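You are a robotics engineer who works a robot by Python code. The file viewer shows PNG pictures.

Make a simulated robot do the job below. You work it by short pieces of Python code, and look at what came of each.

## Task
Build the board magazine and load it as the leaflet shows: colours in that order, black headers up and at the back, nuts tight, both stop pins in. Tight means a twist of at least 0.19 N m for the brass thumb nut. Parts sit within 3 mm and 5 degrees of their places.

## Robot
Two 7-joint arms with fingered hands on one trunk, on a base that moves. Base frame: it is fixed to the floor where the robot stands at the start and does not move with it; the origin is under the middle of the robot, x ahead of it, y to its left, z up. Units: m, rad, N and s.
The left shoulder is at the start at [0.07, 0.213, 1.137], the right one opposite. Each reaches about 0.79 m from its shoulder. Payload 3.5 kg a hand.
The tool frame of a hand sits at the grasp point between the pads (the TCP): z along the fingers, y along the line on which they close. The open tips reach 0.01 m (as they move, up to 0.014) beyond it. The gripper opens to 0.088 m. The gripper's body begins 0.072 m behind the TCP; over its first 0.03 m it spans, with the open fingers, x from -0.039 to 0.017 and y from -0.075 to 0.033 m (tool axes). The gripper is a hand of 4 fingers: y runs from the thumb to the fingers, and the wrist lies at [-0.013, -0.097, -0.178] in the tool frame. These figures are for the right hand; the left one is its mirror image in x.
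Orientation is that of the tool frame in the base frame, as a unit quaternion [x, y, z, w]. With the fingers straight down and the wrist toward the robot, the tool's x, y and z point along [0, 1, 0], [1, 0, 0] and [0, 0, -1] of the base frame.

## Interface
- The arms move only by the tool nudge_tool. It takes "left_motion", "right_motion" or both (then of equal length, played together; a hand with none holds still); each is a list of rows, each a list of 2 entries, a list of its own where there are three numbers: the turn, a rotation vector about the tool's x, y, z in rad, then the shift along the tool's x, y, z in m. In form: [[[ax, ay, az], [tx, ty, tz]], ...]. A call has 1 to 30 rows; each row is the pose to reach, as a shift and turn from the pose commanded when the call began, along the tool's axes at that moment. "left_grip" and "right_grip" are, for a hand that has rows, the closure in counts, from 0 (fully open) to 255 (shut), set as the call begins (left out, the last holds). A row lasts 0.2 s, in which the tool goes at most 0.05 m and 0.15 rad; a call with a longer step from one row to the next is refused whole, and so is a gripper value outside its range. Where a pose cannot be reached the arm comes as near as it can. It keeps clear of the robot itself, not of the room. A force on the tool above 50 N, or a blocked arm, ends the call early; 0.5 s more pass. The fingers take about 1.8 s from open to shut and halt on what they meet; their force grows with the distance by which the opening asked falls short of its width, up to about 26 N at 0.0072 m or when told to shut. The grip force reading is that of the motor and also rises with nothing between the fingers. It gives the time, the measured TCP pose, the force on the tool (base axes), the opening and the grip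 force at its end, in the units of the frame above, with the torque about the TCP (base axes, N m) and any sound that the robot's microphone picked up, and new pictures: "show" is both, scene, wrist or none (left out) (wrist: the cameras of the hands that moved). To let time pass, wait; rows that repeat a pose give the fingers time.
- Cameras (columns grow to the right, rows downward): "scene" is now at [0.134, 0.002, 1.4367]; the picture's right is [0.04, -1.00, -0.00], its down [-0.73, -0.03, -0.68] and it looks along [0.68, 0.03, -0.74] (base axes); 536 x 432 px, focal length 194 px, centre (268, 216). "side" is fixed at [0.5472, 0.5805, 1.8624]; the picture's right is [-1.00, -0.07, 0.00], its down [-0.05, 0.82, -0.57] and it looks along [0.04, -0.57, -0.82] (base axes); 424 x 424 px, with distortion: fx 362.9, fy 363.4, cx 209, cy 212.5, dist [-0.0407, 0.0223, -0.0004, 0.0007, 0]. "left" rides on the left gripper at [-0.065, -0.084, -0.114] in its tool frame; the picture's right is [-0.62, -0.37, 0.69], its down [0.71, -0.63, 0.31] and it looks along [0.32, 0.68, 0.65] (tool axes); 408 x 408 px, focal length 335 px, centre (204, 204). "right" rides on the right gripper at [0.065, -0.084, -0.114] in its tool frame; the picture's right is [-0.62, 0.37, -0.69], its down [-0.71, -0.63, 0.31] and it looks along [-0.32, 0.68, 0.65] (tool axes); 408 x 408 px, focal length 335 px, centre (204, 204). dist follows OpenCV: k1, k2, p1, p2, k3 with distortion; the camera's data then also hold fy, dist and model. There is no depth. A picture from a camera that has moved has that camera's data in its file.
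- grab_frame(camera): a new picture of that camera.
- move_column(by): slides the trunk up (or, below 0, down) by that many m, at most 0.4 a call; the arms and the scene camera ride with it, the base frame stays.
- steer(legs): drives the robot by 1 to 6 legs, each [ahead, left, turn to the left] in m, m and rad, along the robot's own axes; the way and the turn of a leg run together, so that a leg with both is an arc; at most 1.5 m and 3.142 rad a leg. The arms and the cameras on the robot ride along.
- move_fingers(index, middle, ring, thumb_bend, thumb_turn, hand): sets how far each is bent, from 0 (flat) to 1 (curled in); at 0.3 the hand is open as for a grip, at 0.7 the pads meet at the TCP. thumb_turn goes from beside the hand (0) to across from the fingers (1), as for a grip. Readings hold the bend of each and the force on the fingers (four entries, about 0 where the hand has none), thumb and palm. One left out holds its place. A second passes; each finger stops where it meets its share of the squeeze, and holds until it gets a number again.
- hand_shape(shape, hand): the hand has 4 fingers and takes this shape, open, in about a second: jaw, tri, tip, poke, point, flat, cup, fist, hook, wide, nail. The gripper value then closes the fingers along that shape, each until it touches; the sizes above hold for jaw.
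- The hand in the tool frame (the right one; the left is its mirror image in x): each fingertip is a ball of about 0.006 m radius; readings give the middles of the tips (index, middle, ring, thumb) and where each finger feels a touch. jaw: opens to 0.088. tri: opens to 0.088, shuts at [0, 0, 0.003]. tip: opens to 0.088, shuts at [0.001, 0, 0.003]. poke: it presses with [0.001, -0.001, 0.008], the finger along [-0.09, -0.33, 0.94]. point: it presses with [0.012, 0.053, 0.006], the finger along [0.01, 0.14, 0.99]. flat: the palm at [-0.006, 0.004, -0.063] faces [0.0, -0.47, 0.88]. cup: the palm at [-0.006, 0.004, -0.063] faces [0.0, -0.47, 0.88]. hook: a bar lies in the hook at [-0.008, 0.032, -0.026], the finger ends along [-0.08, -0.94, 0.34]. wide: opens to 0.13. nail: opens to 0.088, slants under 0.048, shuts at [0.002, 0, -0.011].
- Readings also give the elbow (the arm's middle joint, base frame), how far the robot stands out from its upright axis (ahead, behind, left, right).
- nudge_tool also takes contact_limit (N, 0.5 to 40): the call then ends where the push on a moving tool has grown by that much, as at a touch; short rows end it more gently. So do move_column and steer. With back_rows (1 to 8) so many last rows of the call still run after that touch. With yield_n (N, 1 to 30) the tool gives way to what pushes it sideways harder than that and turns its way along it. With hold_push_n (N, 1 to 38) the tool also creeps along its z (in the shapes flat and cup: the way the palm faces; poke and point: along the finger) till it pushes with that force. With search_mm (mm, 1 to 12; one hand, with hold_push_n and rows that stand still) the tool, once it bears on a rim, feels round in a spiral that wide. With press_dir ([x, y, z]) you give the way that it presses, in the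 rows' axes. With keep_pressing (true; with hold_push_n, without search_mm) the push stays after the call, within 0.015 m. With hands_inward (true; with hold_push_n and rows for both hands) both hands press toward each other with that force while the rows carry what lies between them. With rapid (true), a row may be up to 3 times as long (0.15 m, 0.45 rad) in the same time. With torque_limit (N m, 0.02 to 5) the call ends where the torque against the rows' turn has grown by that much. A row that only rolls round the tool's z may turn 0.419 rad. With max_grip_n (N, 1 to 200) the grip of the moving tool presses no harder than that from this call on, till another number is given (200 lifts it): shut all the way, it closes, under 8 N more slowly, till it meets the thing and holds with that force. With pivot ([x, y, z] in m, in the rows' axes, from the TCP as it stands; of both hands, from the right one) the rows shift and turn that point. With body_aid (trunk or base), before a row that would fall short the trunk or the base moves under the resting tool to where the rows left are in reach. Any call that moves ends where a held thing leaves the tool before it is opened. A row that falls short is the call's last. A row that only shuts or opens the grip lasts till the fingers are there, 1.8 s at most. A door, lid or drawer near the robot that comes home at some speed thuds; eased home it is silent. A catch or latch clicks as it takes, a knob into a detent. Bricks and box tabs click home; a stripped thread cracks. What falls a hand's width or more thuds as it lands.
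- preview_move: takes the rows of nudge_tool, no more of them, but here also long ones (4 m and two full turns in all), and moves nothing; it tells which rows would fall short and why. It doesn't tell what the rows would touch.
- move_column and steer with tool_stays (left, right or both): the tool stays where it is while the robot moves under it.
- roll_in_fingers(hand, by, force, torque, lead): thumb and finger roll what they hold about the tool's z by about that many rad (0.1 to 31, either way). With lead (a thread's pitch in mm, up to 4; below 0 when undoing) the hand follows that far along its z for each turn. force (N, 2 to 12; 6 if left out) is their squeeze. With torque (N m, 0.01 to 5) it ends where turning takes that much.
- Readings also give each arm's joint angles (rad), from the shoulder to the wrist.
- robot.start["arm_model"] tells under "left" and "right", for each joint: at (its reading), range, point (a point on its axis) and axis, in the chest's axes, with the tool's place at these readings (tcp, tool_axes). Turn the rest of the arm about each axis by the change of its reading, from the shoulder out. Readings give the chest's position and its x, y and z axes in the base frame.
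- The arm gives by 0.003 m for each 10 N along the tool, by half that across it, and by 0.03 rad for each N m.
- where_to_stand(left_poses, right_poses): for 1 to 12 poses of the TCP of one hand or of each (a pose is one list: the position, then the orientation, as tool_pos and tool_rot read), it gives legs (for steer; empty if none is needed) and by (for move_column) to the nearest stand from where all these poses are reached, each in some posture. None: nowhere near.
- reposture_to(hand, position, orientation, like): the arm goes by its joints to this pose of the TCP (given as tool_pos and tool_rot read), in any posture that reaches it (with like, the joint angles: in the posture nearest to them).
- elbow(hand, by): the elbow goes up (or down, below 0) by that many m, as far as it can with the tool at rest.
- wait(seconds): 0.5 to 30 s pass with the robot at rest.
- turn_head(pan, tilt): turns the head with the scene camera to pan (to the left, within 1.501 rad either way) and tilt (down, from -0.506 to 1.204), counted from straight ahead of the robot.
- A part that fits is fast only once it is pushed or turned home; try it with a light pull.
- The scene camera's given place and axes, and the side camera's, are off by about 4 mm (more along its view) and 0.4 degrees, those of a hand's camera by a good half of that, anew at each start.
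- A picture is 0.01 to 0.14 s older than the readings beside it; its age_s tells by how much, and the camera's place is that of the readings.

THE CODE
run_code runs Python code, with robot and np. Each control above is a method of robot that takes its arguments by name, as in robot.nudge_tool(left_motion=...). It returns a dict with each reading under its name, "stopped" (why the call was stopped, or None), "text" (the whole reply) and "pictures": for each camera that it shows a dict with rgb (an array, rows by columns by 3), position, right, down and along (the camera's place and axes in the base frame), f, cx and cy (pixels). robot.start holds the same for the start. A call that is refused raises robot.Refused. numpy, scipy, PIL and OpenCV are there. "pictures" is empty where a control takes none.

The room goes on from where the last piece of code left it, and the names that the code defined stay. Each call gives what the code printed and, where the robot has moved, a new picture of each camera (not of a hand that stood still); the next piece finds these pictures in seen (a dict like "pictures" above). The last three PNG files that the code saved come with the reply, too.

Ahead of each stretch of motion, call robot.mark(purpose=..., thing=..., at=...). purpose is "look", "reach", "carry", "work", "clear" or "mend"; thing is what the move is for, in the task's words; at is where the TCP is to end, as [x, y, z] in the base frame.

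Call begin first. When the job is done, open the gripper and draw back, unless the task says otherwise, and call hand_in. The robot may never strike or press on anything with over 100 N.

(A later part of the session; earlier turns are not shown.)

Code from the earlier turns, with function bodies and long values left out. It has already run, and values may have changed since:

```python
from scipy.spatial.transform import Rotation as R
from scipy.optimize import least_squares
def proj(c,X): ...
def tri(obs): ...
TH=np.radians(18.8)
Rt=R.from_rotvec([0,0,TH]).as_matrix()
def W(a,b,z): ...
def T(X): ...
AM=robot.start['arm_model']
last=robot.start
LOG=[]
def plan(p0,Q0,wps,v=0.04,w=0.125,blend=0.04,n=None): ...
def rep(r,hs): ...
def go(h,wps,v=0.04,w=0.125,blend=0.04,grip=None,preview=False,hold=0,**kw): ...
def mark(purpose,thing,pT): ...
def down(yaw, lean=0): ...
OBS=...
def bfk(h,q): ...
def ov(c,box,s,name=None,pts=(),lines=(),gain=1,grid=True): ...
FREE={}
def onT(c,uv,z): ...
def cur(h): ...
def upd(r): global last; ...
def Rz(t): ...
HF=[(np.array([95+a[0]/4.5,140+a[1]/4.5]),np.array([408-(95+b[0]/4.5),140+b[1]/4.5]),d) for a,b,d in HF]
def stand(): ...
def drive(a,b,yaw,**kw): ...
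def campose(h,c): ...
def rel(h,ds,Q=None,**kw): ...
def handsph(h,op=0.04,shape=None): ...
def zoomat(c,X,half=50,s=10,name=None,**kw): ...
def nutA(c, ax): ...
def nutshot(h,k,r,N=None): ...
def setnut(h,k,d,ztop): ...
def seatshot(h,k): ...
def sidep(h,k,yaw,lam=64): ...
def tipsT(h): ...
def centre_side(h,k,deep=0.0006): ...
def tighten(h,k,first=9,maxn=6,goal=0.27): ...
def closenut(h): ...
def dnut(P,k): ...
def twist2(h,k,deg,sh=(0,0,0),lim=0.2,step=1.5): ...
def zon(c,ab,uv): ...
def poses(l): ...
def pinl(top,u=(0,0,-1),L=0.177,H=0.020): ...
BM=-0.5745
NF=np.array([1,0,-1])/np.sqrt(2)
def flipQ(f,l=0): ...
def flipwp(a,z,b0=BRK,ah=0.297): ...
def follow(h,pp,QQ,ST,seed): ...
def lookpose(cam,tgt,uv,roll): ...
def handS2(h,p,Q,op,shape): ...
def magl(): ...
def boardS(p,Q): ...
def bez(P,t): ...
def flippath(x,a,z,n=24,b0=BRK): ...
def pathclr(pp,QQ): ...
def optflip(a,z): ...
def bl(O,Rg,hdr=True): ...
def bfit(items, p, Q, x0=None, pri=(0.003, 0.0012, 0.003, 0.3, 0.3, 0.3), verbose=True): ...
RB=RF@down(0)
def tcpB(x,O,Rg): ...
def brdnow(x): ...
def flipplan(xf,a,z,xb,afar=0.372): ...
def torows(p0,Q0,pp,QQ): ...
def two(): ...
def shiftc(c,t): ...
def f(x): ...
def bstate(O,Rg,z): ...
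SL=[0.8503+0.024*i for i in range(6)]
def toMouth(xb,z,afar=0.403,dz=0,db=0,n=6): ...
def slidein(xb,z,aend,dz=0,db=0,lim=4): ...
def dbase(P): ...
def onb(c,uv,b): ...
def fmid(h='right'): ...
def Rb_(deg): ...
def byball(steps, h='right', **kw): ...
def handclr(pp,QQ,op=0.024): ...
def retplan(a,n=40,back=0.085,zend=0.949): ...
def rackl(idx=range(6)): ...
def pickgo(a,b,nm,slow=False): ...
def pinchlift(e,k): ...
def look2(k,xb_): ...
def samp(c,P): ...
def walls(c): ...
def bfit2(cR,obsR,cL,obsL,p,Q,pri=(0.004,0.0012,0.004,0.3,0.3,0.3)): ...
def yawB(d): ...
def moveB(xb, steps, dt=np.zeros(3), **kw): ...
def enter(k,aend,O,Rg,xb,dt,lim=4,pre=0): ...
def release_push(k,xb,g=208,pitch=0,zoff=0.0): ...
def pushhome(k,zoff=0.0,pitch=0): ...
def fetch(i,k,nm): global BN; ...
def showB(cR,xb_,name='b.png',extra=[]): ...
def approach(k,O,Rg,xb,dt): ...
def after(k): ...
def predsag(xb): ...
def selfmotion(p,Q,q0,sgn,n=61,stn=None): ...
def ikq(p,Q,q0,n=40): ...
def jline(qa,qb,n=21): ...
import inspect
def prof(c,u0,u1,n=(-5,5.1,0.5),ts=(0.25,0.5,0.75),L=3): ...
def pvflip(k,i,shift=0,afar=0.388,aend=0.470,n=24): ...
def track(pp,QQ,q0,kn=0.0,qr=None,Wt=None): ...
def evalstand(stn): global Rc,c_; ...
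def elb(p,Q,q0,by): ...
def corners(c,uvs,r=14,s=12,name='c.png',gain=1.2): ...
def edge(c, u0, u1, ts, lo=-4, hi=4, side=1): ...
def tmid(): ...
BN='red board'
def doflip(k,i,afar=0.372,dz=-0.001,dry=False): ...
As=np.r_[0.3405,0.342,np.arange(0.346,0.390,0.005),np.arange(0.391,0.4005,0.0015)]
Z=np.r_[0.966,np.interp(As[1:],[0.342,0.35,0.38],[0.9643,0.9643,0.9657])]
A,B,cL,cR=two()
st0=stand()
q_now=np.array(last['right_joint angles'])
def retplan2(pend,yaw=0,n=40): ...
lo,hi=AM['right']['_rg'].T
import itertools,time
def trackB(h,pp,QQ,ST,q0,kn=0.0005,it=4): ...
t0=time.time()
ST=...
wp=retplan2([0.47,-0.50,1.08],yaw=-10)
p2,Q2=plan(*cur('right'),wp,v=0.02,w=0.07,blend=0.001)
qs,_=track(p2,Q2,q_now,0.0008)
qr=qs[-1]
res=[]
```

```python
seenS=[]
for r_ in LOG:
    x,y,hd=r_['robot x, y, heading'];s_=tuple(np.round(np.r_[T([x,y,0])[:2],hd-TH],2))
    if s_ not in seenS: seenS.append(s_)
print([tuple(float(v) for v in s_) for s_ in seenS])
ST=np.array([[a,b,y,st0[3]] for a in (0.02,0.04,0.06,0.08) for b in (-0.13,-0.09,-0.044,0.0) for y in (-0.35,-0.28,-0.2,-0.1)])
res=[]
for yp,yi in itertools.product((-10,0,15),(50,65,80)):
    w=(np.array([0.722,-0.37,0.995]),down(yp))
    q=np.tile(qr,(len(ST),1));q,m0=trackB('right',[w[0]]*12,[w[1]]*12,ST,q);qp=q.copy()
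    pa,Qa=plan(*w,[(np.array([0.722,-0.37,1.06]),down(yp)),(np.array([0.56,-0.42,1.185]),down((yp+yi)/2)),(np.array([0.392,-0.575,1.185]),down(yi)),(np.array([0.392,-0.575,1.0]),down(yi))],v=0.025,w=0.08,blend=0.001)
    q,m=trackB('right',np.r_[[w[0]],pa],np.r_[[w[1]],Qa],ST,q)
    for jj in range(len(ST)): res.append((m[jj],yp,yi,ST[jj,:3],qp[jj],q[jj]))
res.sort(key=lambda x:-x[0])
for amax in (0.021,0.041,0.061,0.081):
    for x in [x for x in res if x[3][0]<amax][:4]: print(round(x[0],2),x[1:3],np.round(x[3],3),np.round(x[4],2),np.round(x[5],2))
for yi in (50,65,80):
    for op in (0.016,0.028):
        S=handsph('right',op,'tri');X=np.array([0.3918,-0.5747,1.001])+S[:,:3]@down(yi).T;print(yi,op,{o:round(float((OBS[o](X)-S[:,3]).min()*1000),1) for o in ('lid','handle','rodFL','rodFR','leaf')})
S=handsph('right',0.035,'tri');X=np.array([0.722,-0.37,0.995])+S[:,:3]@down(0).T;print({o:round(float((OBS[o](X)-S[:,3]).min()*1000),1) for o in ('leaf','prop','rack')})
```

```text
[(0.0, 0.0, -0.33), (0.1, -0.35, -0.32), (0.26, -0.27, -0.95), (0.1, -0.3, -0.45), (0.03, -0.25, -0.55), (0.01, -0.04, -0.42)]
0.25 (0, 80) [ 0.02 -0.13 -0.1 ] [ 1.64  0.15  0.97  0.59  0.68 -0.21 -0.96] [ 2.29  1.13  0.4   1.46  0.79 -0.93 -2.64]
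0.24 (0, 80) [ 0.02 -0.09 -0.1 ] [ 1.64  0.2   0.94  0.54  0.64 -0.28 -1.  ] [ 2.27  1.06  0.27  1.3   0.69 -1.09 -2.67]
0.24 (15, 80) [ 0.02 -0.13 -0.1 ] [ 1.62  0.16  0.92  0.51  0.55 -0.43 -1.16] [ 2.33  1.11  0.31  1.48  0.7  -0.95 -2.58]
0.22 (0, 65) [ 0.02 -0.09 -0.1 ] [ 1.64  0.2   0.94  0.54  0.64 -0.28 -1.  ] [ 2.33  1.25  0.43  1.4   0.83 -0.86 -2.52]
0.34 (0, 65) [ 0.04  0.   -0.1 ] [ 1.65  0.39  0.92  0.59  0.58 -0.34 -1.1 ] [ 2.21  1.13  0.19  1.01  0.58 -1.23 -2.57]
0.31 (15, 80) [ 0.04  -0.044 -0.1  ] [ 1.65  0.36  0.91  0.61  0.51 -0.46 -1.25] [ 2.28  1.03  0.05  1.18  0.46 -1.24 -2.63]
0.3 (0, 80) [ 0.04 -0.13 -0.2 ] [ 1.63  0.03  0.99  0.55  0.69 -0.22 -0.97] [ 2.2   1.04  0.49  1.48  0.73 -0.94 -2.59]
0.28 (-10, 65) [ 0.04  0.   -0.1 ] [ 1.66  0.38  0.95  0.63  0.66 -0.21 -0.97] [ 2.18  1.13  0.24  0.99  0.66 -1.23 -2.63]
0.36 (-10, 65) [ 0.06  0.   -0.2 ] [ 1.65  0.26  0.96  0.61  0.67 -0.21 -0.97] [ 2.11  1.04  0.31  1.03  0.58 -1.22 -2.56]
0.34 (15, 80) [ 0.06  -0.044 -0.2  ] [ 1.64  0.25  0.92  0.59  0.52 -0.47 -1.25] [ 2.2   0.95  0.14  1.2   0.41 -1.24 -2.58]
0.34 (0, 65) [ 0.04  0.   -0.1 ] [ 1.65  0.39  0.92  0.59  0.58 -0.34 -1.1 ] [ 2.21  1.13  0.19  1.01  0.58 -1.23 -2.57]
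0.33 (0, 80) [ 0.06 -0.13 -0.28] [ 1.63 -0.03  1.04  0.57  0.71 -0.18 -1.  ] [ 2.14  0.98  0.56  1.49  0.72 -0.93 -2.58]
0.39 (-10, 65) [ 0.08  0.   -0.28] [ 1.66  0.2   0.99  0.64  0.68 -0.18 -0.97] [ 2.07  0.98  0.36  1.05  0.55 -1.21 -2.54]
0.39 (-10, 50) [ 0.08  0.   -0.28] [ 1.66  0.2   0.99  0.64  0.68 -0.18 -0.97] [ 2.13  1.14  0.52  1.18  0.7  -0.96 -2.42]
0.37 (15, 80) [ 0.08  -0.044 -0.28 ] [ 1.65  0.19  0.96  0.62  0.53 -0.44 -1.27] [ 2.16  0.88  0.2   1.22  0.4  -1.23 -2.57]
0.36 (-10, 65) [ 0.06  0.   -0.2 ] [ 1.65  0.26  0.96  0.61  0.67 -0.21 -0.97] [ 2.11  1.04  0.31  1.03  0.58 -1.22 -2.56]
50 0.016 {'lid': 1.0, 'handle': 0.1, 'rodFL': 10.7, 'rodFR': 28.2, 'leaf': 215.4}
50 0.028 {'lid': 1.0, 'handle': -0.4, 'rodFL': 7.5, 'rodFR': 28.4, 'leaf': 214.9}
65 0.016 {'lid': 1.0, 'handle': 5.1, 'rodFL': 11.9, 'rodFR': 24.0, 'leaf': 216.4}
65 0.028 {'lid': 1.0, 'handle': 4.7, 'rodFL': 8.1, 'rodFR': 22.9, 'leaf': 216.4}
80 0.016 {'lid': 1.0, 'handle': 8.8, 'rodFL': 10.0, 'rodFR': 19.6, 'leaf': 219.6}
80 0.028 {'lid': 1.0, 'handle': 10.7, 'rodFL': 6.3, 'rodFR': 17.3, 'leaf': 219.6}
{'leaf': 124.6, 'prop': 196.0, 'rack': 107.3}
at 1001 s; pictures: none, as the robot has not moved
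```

```python
ST=np.array([[a,b,y,st0[3]] for a in (0.08,0.10,0.12,0.14) for b in (-0.08,-0.044,-0.01,0.03) for y in (-0.416,-0.36,-0.3,-0.24)])
pl,Ql=cur('left');SLl=handS2('left',pl,Ql,0.014,'tri');el_=T(last['left_elbow']);wr=pl+Ql@[0.013,-0.097,-0.178]
SLl=np.r_[SLl,np.c_[np.linspace(wr,el_,8),np.full(8,0.05)]]
def ride(X,s1): return (X-st0[[0,1,3]])@Rz(s1[2]-st0[2]).T+s1[[0,1,3]]
res=[]
for yp,yi in itertools.product((0,10),(75,85)):
    w=(np.array([0.722,-0.37,0.995]),down(yp))
    q=np.tile(qr,(len(ST),1));q,m0=trackB('right',[w[0]]*12,[w[1]]*12,ST,q);qp=q.copy()
    pa,Qa=plan(*w,[(np.array([0.722,-0.37,1.06]),down(yp)),(np.array([0.56,-0.42,1.185]),down((yp+yi)/2)),(np.array([0.392,-0.575,1.185]),down(yi)),(np.array([0.392,-0.575,1.0]),down(yi))],v=0.025,w=0.08,blend=0.001)
    q,m=trackB('right',np.r_[[w[0]],pa],np.r_[[w[1]],Qa],ST,q)
    for jj in range(len(ST)): res.append((m[jj],yp,yi,ST[jj],qp[jj],q[jj]))
res.sort(key=lambda x:-x[0])
for amax in (0.081,0.101,0.121,0.141):
    for x in [x for x in res if amax-0.01<x[3][0]<amax][:5]:
        X=ride(SLl[:,:3],x[3]);print(round(x[0],2),x[1:3],np.round(x[3][:3],3),np.round(x[4],2),np.round(x[5],2),'L',np.round(ride(pl,x[3]),3),{o:int((OBS[o](X)-SLl[:,3]).min()*1000) for o in ('rack','mag','table')})
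```

```text
0.38 (10, 75) [ 0.08 -0.01 -0.24] [ 1.66  0.3   0.96  0.68  0.55 -0.39 -1.24] [ 2.13  0.95  0.18  1.09  0.41 -1.29 -2.58] L [ 0.394 -0.285  0.937] {'rack': 57, 'mag': 214, 'table': 52}
0.36 (10, 75) [ 0.08  -0.044 -0.3  ] [ 1.64  0.15  0.98  0.61  0.57 -0.38 -1.22] [ 2.14  0.91  0.3   1.23  0.48 -1.17 -2.56] L [ 0.377 -0.337  0.937] {'rack': 11, 'mag': 166, 'table': 52}
0.36 (10, 85) [ 0.08  -0.044 -0.3  ] [ 1.64  0.15  0.98  0.61  0.57 -0.38 -1.22] [ 2.11  0.81  0.2   1.17  0.35 -1.29 -2.61] L [ 0.377 -0.337  0.937] {'rack': 11, 'mag': 166, 'table': 52}
0.35 (10, 75) [ 0.08 -0.08 -0.3 ] [ 1.65  0.13  1.04  0.7   0.62 -0.28 -1.19] [ 2.18  0.98  0.42  1.39  0.65 -1.03 -2.59] L [ 0.377 -0.373  0.937] {'rack': -8, 'mag': 131, 'table': 52}
0.35 (0, 75) [ 0.08  -0.044 -0.3  ] [ 1.66  0.15  1.03  0.68  0.65 -0.22 -1.08] [ 2.12  0.92  0.34  1.21  0.56 -1.17 -2.61] L [ 0.377 -0.337  0.937] {'rack': 11, 'mag': 166, 'table': 52}
0.39 (10, 75) [ 0.1   -0.044 -0.36 ] [ 1.65  0.14  1.03  0.69  0.6  -0.32 -1.24] [ 2.12  0.88  0.34  1.25  0.51 -1.16 -2.58] L [ 0.379 -0.354  0.937] {'rack': -5, 'mag': 150, 'table': 52}
0.38 (0, 75) [ 0.1   -0.08  -0.416] [ 1.64 -0.03  1.08  0.66  0.7  -0.17 -1.07] [ 2.08  0.86  0.52  1.36  0.63 -1.04 -2.58] L [ 0.361 -0.406  0.937] {'rack': 6, 'mag': 107, 'table': 53}
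0.37 (0, 75) [ 0.1  -0.01 -0.36] [ 1.65  0.15  1.02  0.67  0.63 -0.26 -1.13] [ 2.03  0.84  0.29  1.06  0.41 -1.3  -2.57] L [ 0.379 -0.32   0.937] {'rack': 26, 'mag': 182, 'table': 52}
0.37 (10, 75) [ 0.1  -0.01 -0.3 ] [ 1.67  0.29  1.01  0.76  0.57 -0.34 -1.26] [ 2.12  0.92  0.22  1.11  0.44 -1.28 -2.61] L [ 0.397 -0.303  0.937] {'rack': 39, 'mag': 196, 'table': 52}
0.36 (10, 75) [ 0.1   -0.08  -0.416] [ 1.63 -0.02  1.04  0.61  0.62 -0.32 -1.21] [ 2.1   0.85  0.48  1.37  0.57 -1.05 -2.54] L [ 0.361 -0.406  0.937] {'rack': 6, 'mag': 107, 'table': 53}
0.39 (10, 75) [ 0.12  -0.01  -0.416] [ 1.65  0.13  1.01  0.68  0.57 -0.37 -1.27] [ 2.04  0.8   0.29  1.09  0.36 -1.29 -2.54] L [ 0.381 -0.336  0.937] {'rack': 11, 'mag': 168, 'table': 52}
0.38 (0, 75) [ 0.12  -0.01  -0.416] [ 1.66  0.15  1.06  0.75  0.65 -0.2  -1.14] [ 2.03  0.8   0.32  1.08  0.44 -1.29 -2.6 ] L [ 0.381 -0.336  0.937] {'rack': 11, 'mag': 168, 'table': 52}
0.35 (10, 75) [ 0.12  -0.044 -0.416] [ 1.66  0.13  1.08  0.78  0.62 -0.26 -1.25] [ 2.1   0.85  0.39  1.26  0.55 -1.15 -2.62] L [ 0.381 -0.37   0.937] {'rack': -10, 'mag': 135, 'table': 52}
0.34 (10, 75) [ 0.12 -0.01 -0.36] [ 1.68  0.27  1.04  0.82  0.59 -0.29 -1.27] [ 2.1   0.88  0.25  1.13  0.46 -1.27 -2.63] L [ 0.399 -0.32   0.937] {'rack': 22, 'mag': 179, 'table': 52}
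0.3 (10, 75) [ 0.12  -0.08  -0.416] [ 1.67  0.1   1.12  0.85  0.65 -0.18 -1.21] [ 2.12  0.92  0.51  1.42  0.69 -1.01 -2.63] L [ 0.381 -0.406  0.937] {'rack': -13, 'mag': 101, 'table': 52}
0.31 (10, 75) [ 0.14  -0.01  -0.416] [ 1.68  0.25  1.08  0.89  0.6  -0.25 -1.28] [ 2.09  0.84  0.29  1.15  0.49 -1.26 -2.66] L [ 0.401 -0.336  0.937] {'rack': 8, 'mag': 165, 'table': 52}
0.27 (10, 85) [ 0.14  -0.01  -0.416] [ 1.68  0.25  1.08  0.89  0.6  -0.25 -1.28] [ 2.06  0.75  0.18  1.1   0.35 -1.37 -2.71] L [ 0.401 -0.336  0.937] {'rack': 8, 'mag': 165, 'table': 52}
0.26 (10, 75) [ 0.14  0.03 -0.36] [ 1.7   0.37  1.02  0.89  0.55 -0.32 -1.3 ] [ 2.02  0.88  0.18  0.95  0.33 -1.41 -2.62] L [ 0.419 -0.28   0.937] {'rack': 62, 'mag': 218, 'table': 52}
0.25 (10, 75) [ 0.14   0.03  -0.416] [ 1.67  0.25  1.    0.76  0.55 -0.38 -1.31] [ 1.95  0.81  0.23  0.9   0.23 -1.44 -2.52] L [ 0.401 -0.296  0.937] {'rack': 48, 'mag': 205, 'table': 52}
0.24 (0, 75) [ 0.14  -0.01  -0.416] [ 1.69  0.25  1.11  0.95  0.66 -0.1  -1.12] [ 2.07  0.85  0.32  1.14  0.56 -1.26 -2.72] L [ 0.401 -0.336  0.937] {'rack': 8, 'mag': 165, 'table': 52}
at 1001 s; pictures: none, as the robot has not moved
```

```python
Rc=Rz(st0[2]);c_=st0[[0,1,3]]
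def retplan2(pend,yaw=0,n=40):
    p,Q=cur('right');t=np.linspace(0,1,n)
    P=np.array([[*p,1],[p[0]-0.075,p[1],p[2]+0.0,1],[0.28,-0.555,1.03,0.8],[0.31,-0.50,1.115,0.25],[*pend,0]]);Y=bez(P,t)
    dq=R.from_matrix(Q@flipQ(1).T).as_rotvec()
    QQ=R.from_rotvec(np.radians(yaw)*(1-Y[:,3:])**2*[0,0,1]).as_matrix()@R.from_rotvec(dq*(Y[:,3:]**1.5)).as_matrix()@R.from_rotvec(NF*np.pi*Y[:,3:]).as_matrix()@down(0)
    return list(zip(Y[1:,:3],QQ[1:]))
wp=retplan2([0.51,-0.495,1.068],yaw=-3)
p2,Q2=plan(*cur('right'),wp,v=0.012,w=0.04,blend=0.001);qs,_=track(p2,Q2,last['right_joint angles'],0.0005);print(np.round(qs.min(0),2),np.round(qs.max(0),2),np.round(qs[-1],2))
pp,QQ=plan(*cur('right'),wp,v=0.03,w=0.135,blend=0.001);print(len(pp));handclr(pp,QQ,0.035)
print(np.round((pp[:6]-cur('right')[0])*1000,1),np.round(np.degrees(R.from_matrix(QQ[:6]@cur('right')[1].T).as_rotvec()),1))
print(robot.preview_move(right_motion=torows(*cur('right'),pp[:30],QQ[:30]))['text'])
s1=np.array([0.08,-0.01,-0.24,st0[3]]);print(ride(pp[-1],s1))
```

```text
[ 1.53  0.63  1.07  1.32  0.13 -0.16 -1.13] [1.96 1.62 1.26 1.94 0.84 0.03 1.56] [ 1.93  0.63  1.07  1.32  0.75 -0.11 -1.13]
26
mag [23 47 64 73 78 81 83 84 85 84 84 83 82 81 79 76 75 74 74 76 79 80 80 79 79 76]
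lid [ 6 19 34 42 47 50 53 54 55 56 57 58 58 57 58 59 61 65 69 72 75 76 76 75 71 70]
handle [35 60 77 86 90 93 94 93 92 89 87 84 81 78 75 72 68 65 63 63 66 69 72 76 85 84]
rodFL [35 54 68 77 82 83 83 82 81 78 76 73 70 67 65 62 58 56 55 57 60 63 68 67 72 77]
[[-13.3   0.3   0.6]
 [-37.6   2.6   5.1]
 [-54.4   6.7  12.5]
 [-63.5  10.7  19.6]
 [-69.   14.7  26.3]
 [-72.3  18.6  32.8]] [[ -0.4  -0.    0.4]
 [ -3.6  -0.2   3.3]
 [ -9.1  -0.6   8.6]
 [-14.7  -0.9  13.8]
 [-20.3  -1.3  19. ]
 [-25.8  -1.5  24.3]]
every row is in reach
right fingertips at the last pose, as now bent (base frame): [[0.661, -0.292, 1.064], [0.666, -0.307, 1.065], [0.641, -0.327, 1.114], [0.618, -0.312, 1.066]]
[ 0.6504 -0.3661  1.068 ]
at 1001 s; pictures: scene, side
```

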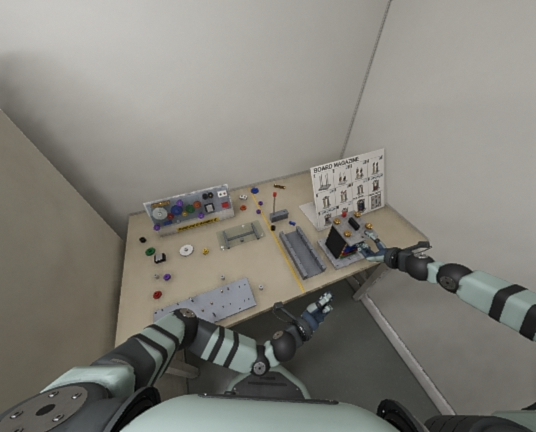

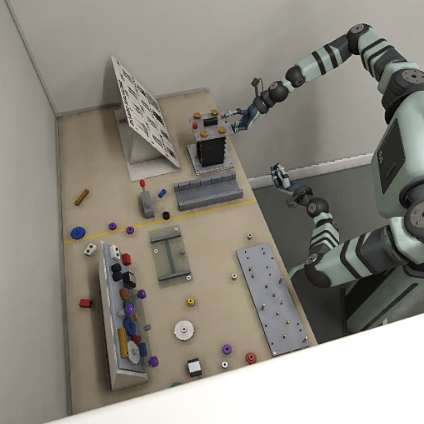

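```python
mark('reach','front stop pin',wp[-1][0])
r=go('right',wp,v=0.03,w=0.135,blend=0.001)
A,B,cL,cR=two()
L=[]
for k in range(6): L+=bl(np.array([0.399,BM,SL[k]-0.002]),RB,False)
ov(cL,(235,75,408,235),5.8,name='a.png',gain=1.5)
pts=[np.array([0.399,BM+s*0.04,SL[k]-0.001]) for k in range(6) for s in (1,-1)]+[np.array([0.3918,-0.5747,0.838]),np.array([0.3918,-0.5747,0.989])]
ov(cL,(235,75,408,235),5.8,name='b.png',gain=1.5,pts=pts)
```

```text
right t1006.5 T [ 0.5083 -0.4961  1.068 ] F [-0.7 -0.6  0.3] M [-0.01  0.03 -0.02] w 0.0339 gf 0.0 ff [0.0, 0.1, 0.0, 0.0, 0.0, 0.1] q [ 1.9   0.65  1.16  1.36  0.81 -0.06 -1.16] stopped: None
    right joints allow a turn about the tool's z of: [1.571, -1.222]
    err mm [-0.9 -0.7 -0.2] deg [-0.48 -0.18  0.18]
at 1007 s; pictures: scene, right, side, a.png, b.png
```

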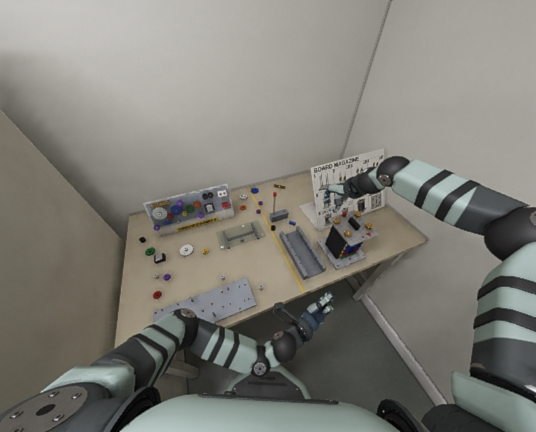

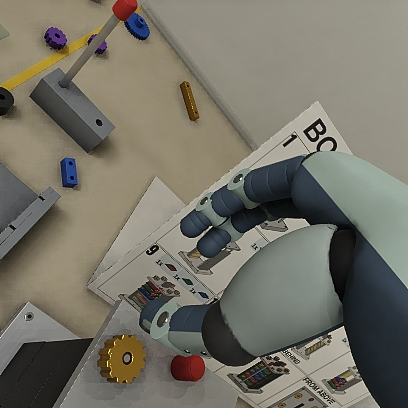

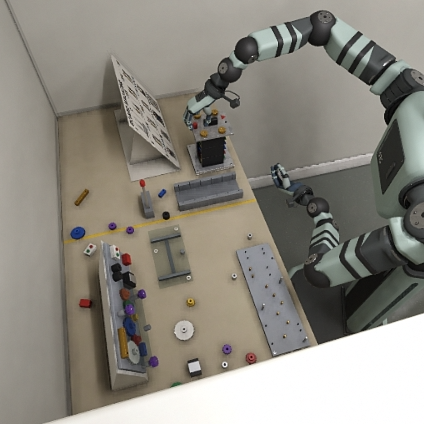

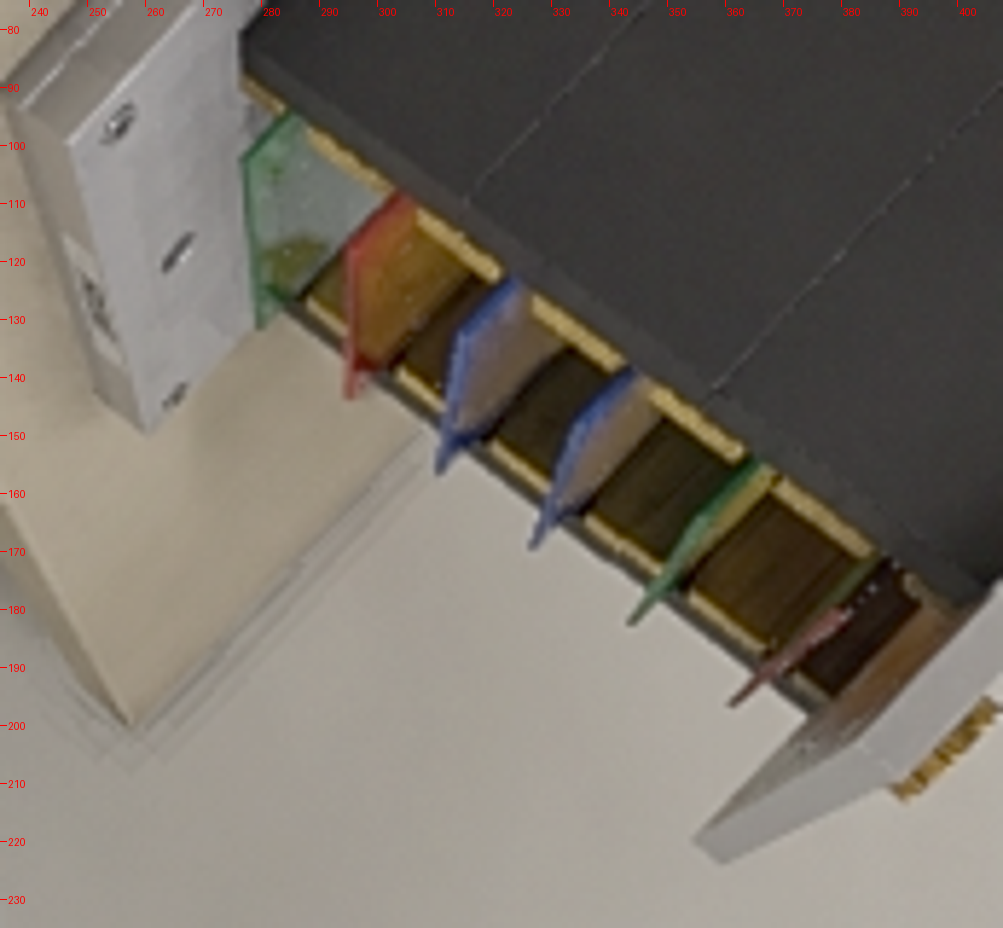

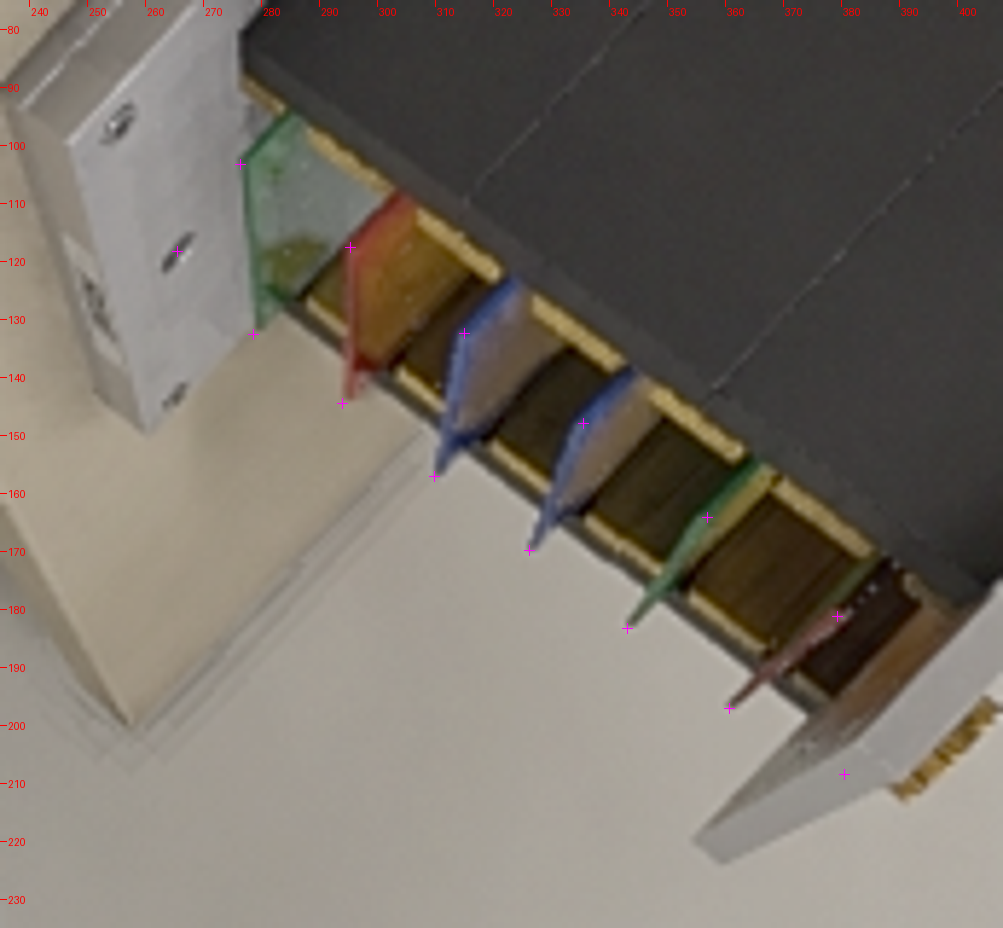

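```python
LFIX=None
mark('reach','front stop pin',[0.65,-0.366,1.068])
r=drive(0.08,-0.01,-0.24);rep(r,['right','left'])
A,B,cL,cR=two()
PH=np.array([0.722,-0.370,1.000])
uv=proj(cR,W(*(PH-[0,0,0.009])));print(uv)
ov(cR,(int(uv[0])-30,int(uv[1])-30,int(uv[0])+30,int(uv[1])+30),14,name='a.png',lines=pinl(PH,H=0.018))
ov(cR,(0,0,408,408),2.4,name='b.png',lines=pinl(PH,H=0.018))
ov(cL,(0,0,408,408),2.4,name='c.png',gain=1.3)
```

```text
stand [ 0.0788 -0.0135 -0.2421  1.2558] None t 1008.2
right t1008.2 T [ 0.6487 -0.3677  1.0675] F [-0.4  0.1 -0.7] M [-0.   -0.01  0.03] w 0.0339 gf 0.1 ff [0.1, 0.0, 0.0, 0.0, 0.0, 0.0] q [ 1.9   0.66  1.16  1.36  0.81 -0.06 -1.16] stopped: None
left t1008.2 T [ 0.394  -0.2842  0.9362] F [-0.4 -0.4 -0.1] M [-0.01  0.01  0.02] w 0.0141 gf 0.0 ff [0.0, 0.0, 0.0, 0.0, 0.0, 0.1] q [ 0.65  0.11  1.14  1.58 -0.93  0.42  0.56] stopped: None
[167.245  224.3179]
at 1008 s; pictures: scene, right, left, side, a.png, b.png, c.png
```

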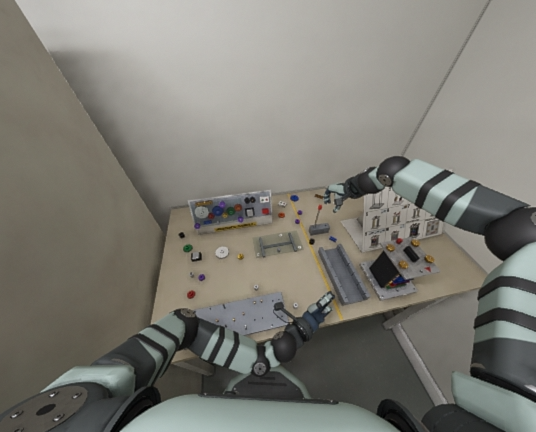

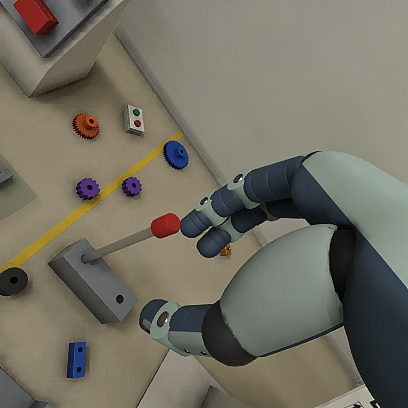

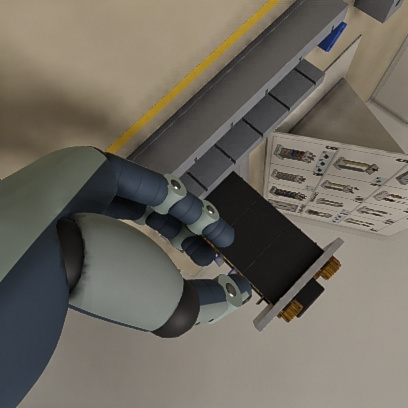

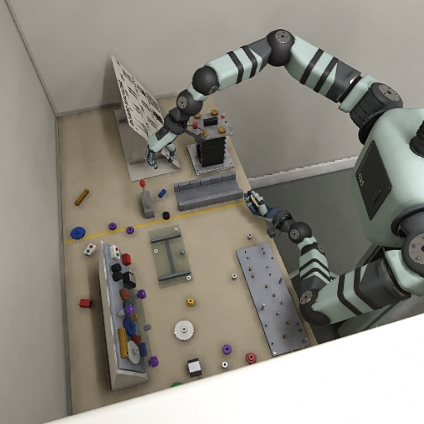

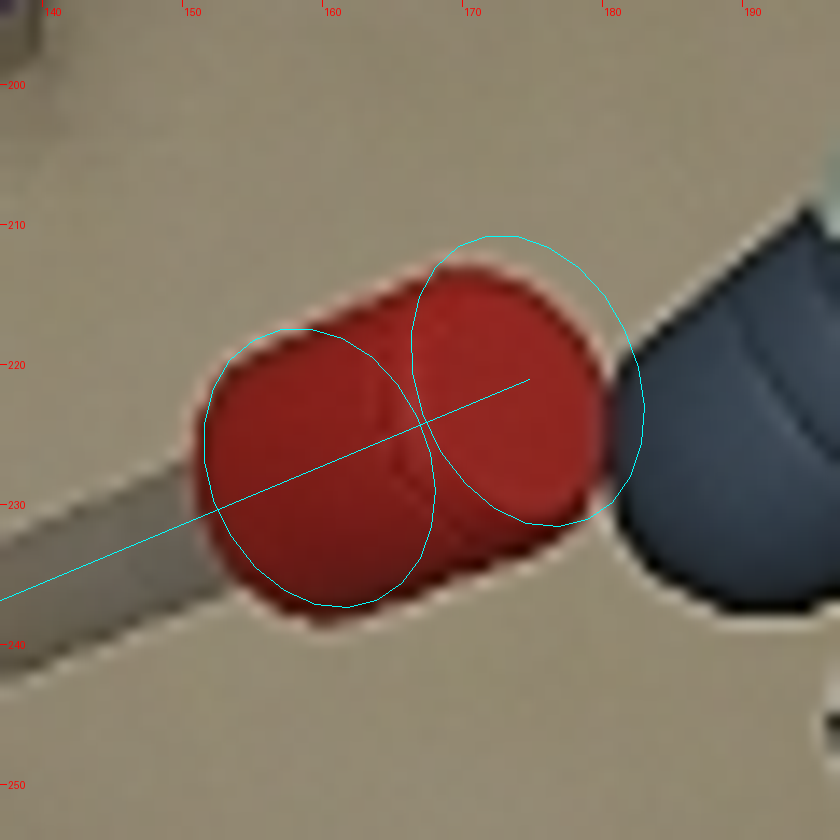

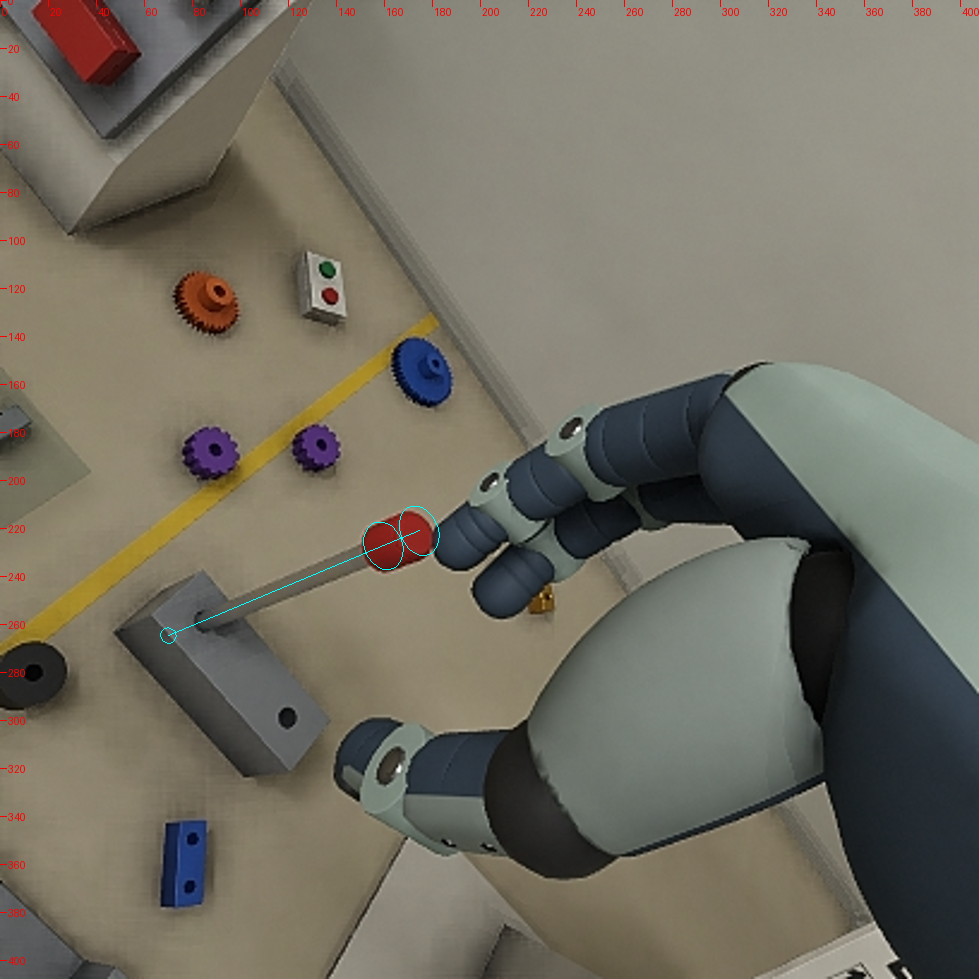

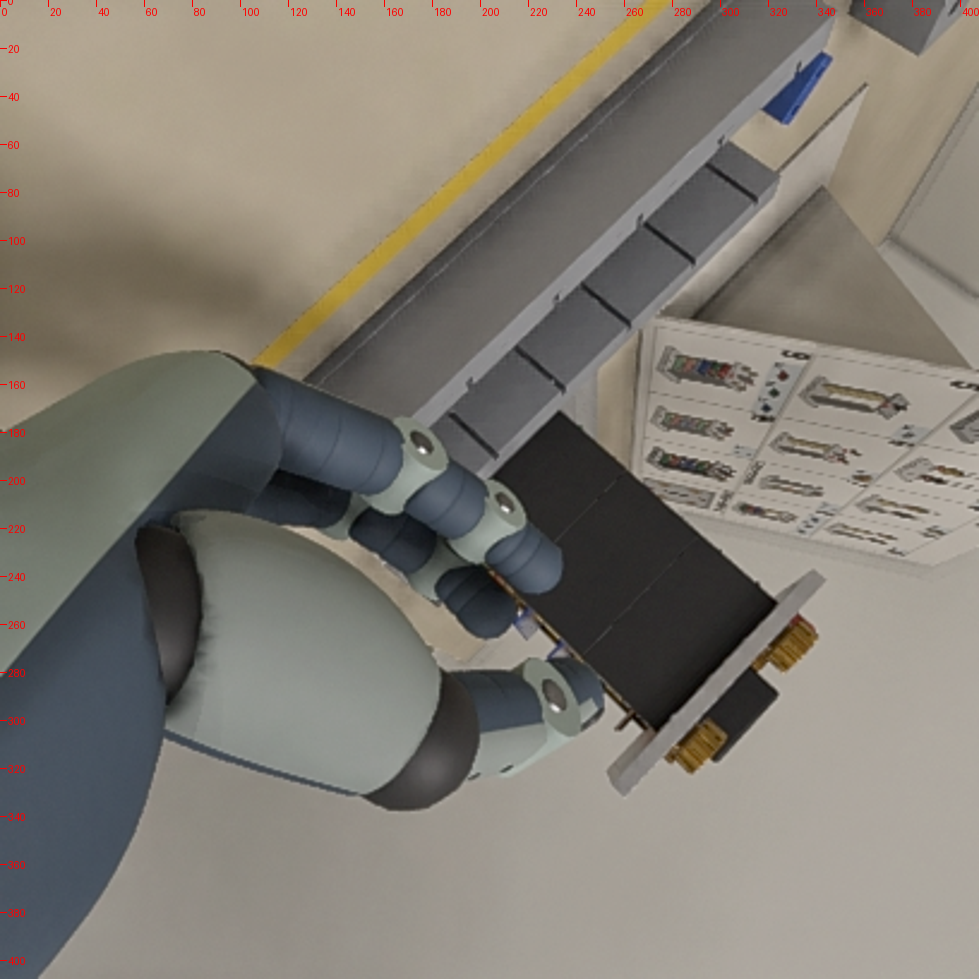

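```python
h1=onT(cR,(165.8,225.6),0.9907);print(h1,onT(cR,(85.5,258.5),0.860));cR1=cR
YP=8
tgt=np.array([h1[0],h1[1],1.026])
mark('reach','front stop pin',[h1[0],h1[1],0.995])
p,Q=cur('right')
wp=[(np.array([h1[0]-0.012,h1[1],1.048]),down(YP)),(tgt,down(YP))]
go('right',wp+[(tgt-[0,0,0.033],down(YP))],preview=True)
r=go('right',wp,v=0.022,blend=0.015)
A,B,cL,cR=two()
PH=np.r_[h1[:2],0.9997]
uv=proj(cR,W(*(PH-[0,0,0.009])));print(uv)
ov(cR,(int(uv[0])-40,int(uv[1])-40,int(uv[0])+40,int(uv[1])+40),11,name='a.png',lines=pinl(PH,H=0.018))
```

```text
[ 0.7204 -0.3699  0.9907] [ 0.7212 -0.3698  0.86  ]
5 rows; every row is in reach
right fingertips at the last pose, as now bent (base frame): [[0.819, -0.102, 0.989], [0.825, -0.115, 0.99], [0.805, -0.14, 1.039], [0.78, -0.13, 0.991]]
right t1010.3 T [ 0.7207 -0.3712  1.026 ] F [-0.2  0.2  0. ] M [-0.01 -0.02  0.01] w 0.0339 gf 0.0 ff [0.0, 0.0, 0.0, 0.1, 0.0, 0.1] q [ 1.74  0.35  1.07  0.79  0.68 -0.29 -1.26] stopped: None
    right joints allow a turn about the tool's z of: [0.873, -0.349]
    err mm [ 0.2 -2.6  0.5] deg [-0.01  0.04 -0.22]
[137.06   279.1853]
at 1010 s; pictures: scene, right, side, a.png
```

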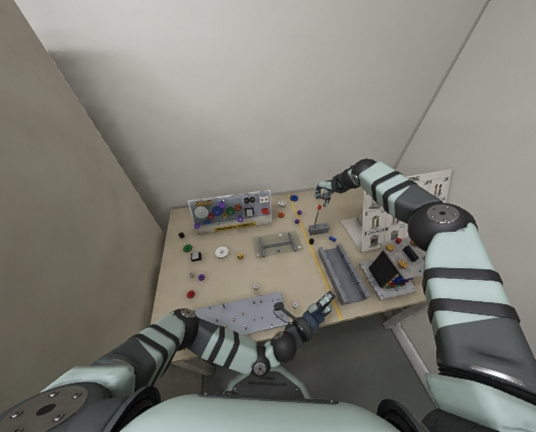

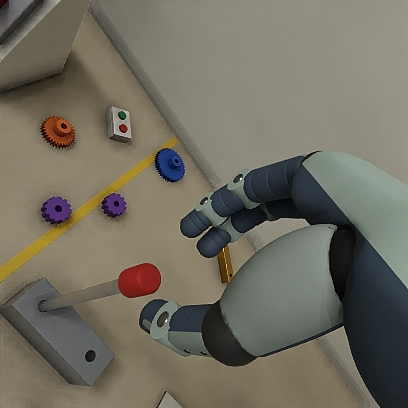

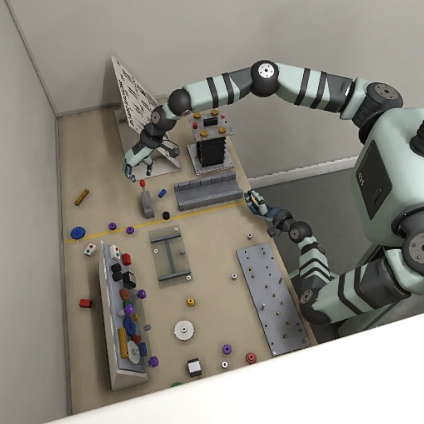

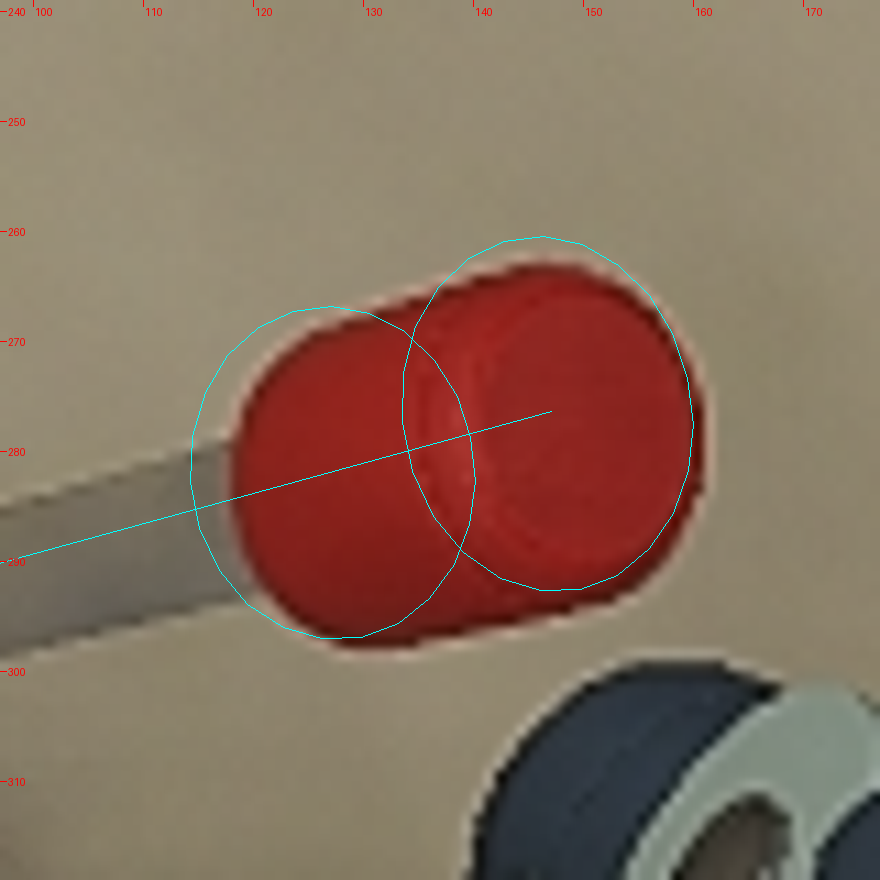

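```python
h2=onT(cR,(139.6,280.3),0.9907);print(h2);
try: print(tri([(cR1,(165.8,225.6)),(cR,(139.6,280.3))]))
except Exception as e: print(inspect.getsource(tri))
p,Q=campose('right',B);print(p,cur('right')[0])
tgt=np.array([h2[0],h2[1],0.9945])-down(YP)@[0,0.001,0];p,Q=cur('right');d=tgt-p;print(d)
assert np.abs(d[:2]).max()<0.005
pp=[p+d*np.array(f) for f in [[0.6,0.6,0.15],[1,1,0.45],[1,1,0.75],[1,1,0.93],[1,1,1]]]
mark('reach','front stop pin',tgt)
r=upd(robot.nudge_tool(right_motion=torows(p,Q,pp,[down(YP)]*len(pp))));rep(r,['right'])
A,B,cL,cR=two();p,Q=campose('right',B);e=p-tgt;print('err',np.round(e*1000,1));h3=np.r_[h2[:2],0.9997]
uv=proj(cR,W(*(h3-[0,0,0.009])));ov(cR,(int(uv[0])-50,int(uv[1])-50,int(uv[0])+50,int(uv[1])+50),9,name='a.png',lines=pinl(h3,H=0.018))
```

```text
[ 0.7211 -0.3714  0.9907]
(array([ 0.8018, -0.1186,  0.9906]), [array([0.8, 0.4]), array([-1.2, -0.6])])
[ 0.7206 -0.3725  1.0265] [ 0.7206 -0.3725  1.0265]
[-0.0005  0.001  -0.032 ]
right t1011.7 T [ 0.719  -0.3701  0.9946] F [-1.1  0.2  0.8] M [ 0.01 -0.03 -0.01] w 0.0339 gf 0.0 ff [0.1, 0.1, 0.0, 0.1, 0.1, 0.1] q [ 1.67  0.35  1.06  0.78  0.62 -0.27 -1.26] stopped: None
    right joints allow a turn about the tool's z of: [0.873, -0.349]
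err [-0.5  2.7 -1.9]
at 1012 s; pictures: scene, right, side, a.png
```

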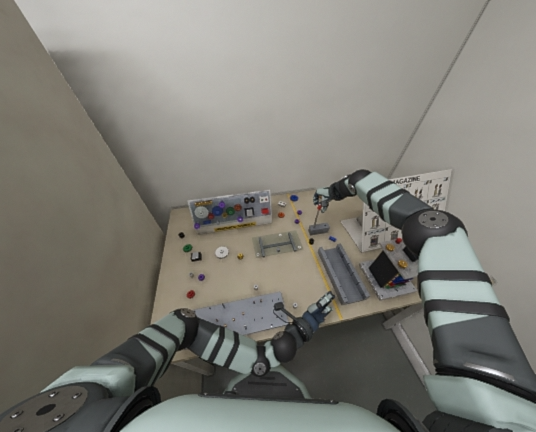

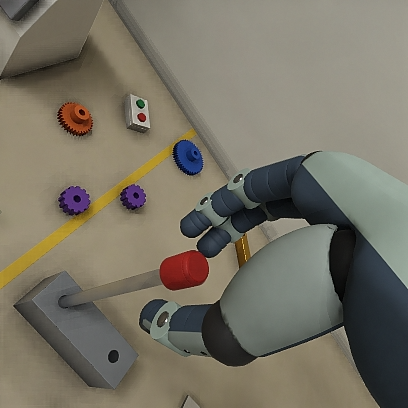

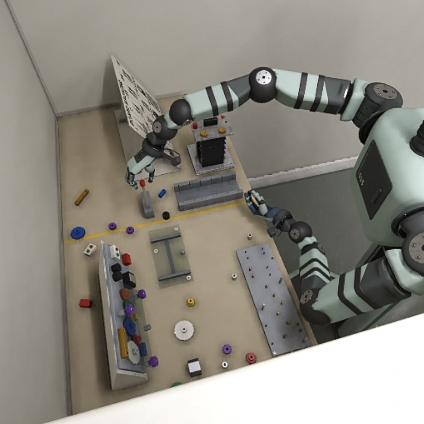

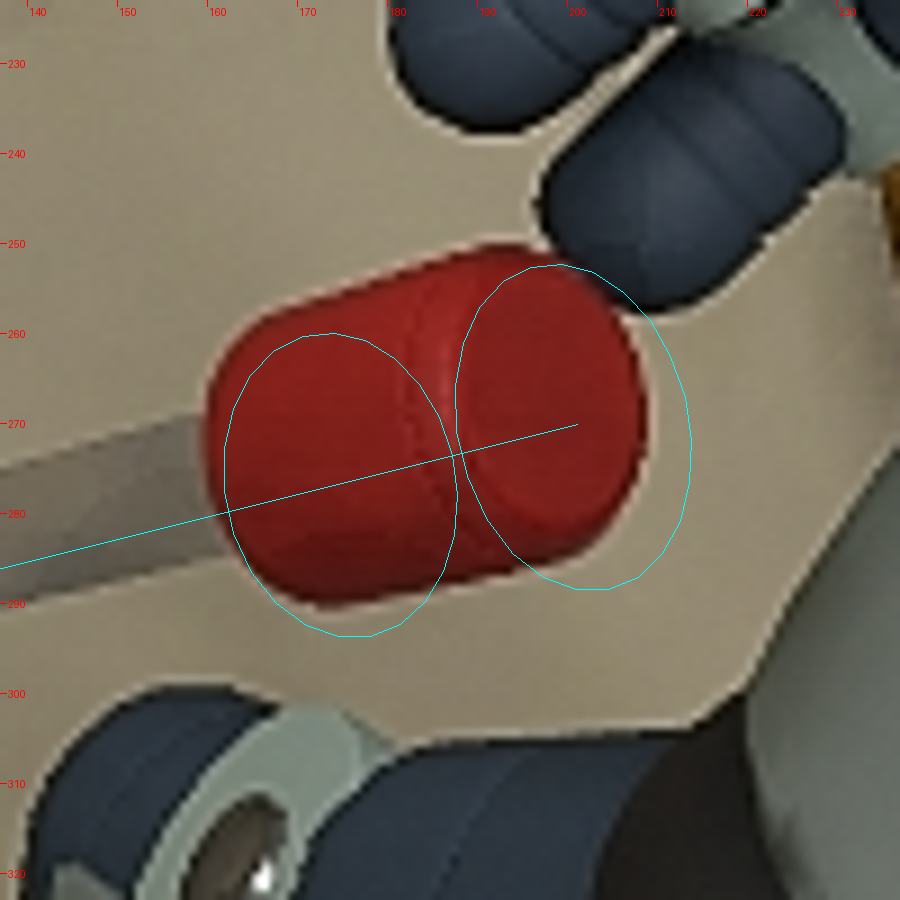

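```python
def intool(c,uv,zt,h='right'):
    p,Q=campose(h,B);s=least_squares(lambda y:proj(c,(p+Q@np.array([y[0],y[1],zt]))@Rt.T)-uv,[0,0]);return np.r_[s.x,zt]
ht=intool(cR,(184.3,270.0),0.0035);print('head in tool mm',np.round(ht*1000,1),np.round(intool(cR,(184.3,270.0),0.002)*1000,1))
p,Q=cur('right');d=Q@np.array([ht[0],ht[1]-0.001,0]);print(d)
assert np.abs(d).max()<0.003
mark('reach','front stop pin',p+d)
r=rel('right',[d*0.8]*7,right_grip=255,max_grip_n=9);print(r['right_fingertips'])
A,B,cL,cR=two();ov(cR,(10,190,260,360),4,name='a.png')
```

```text
head in tool mm [-1.2  2.3  3.5] [-0.4  1.3  2. ]
[ 0.0015 -0.001  -0.    ]
right t1013.6 T [ 0.7208 -0.371   0.994 ] F [ 0.1 -0.8 -0.8] M [ 0.04 -0.01  0.01] w 0.0094 gf 8.8 ff [4.5, 4.2, 0.1, 0.1, 8.3, 0.0] q [ 1.67  0.34  1.06  0.77  0.62 -0.28 -1.26] stopped: None
    left_mean force: [-0.08, -0.02, 0.08] | right_mean force: [0.1, -0.01, 0.13] | right_touch: [[0.0045, 0.005, 0.0034], [-0.0046, 0.006, 0.0022], -, [0.0005, -0.0081, 0.0019]] | right joints allow a turn about the tool's z of: [0.873, -0.349]
[[0.0065, 0.008, 0.0029], [-0.0082, 0.0085, 0.0031], [-0.0217, -0.0061, -0.0498], [-0.0002, -0.012, 0.0018]]
at 1014 s; pictures: scene, right, side, a.png
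```

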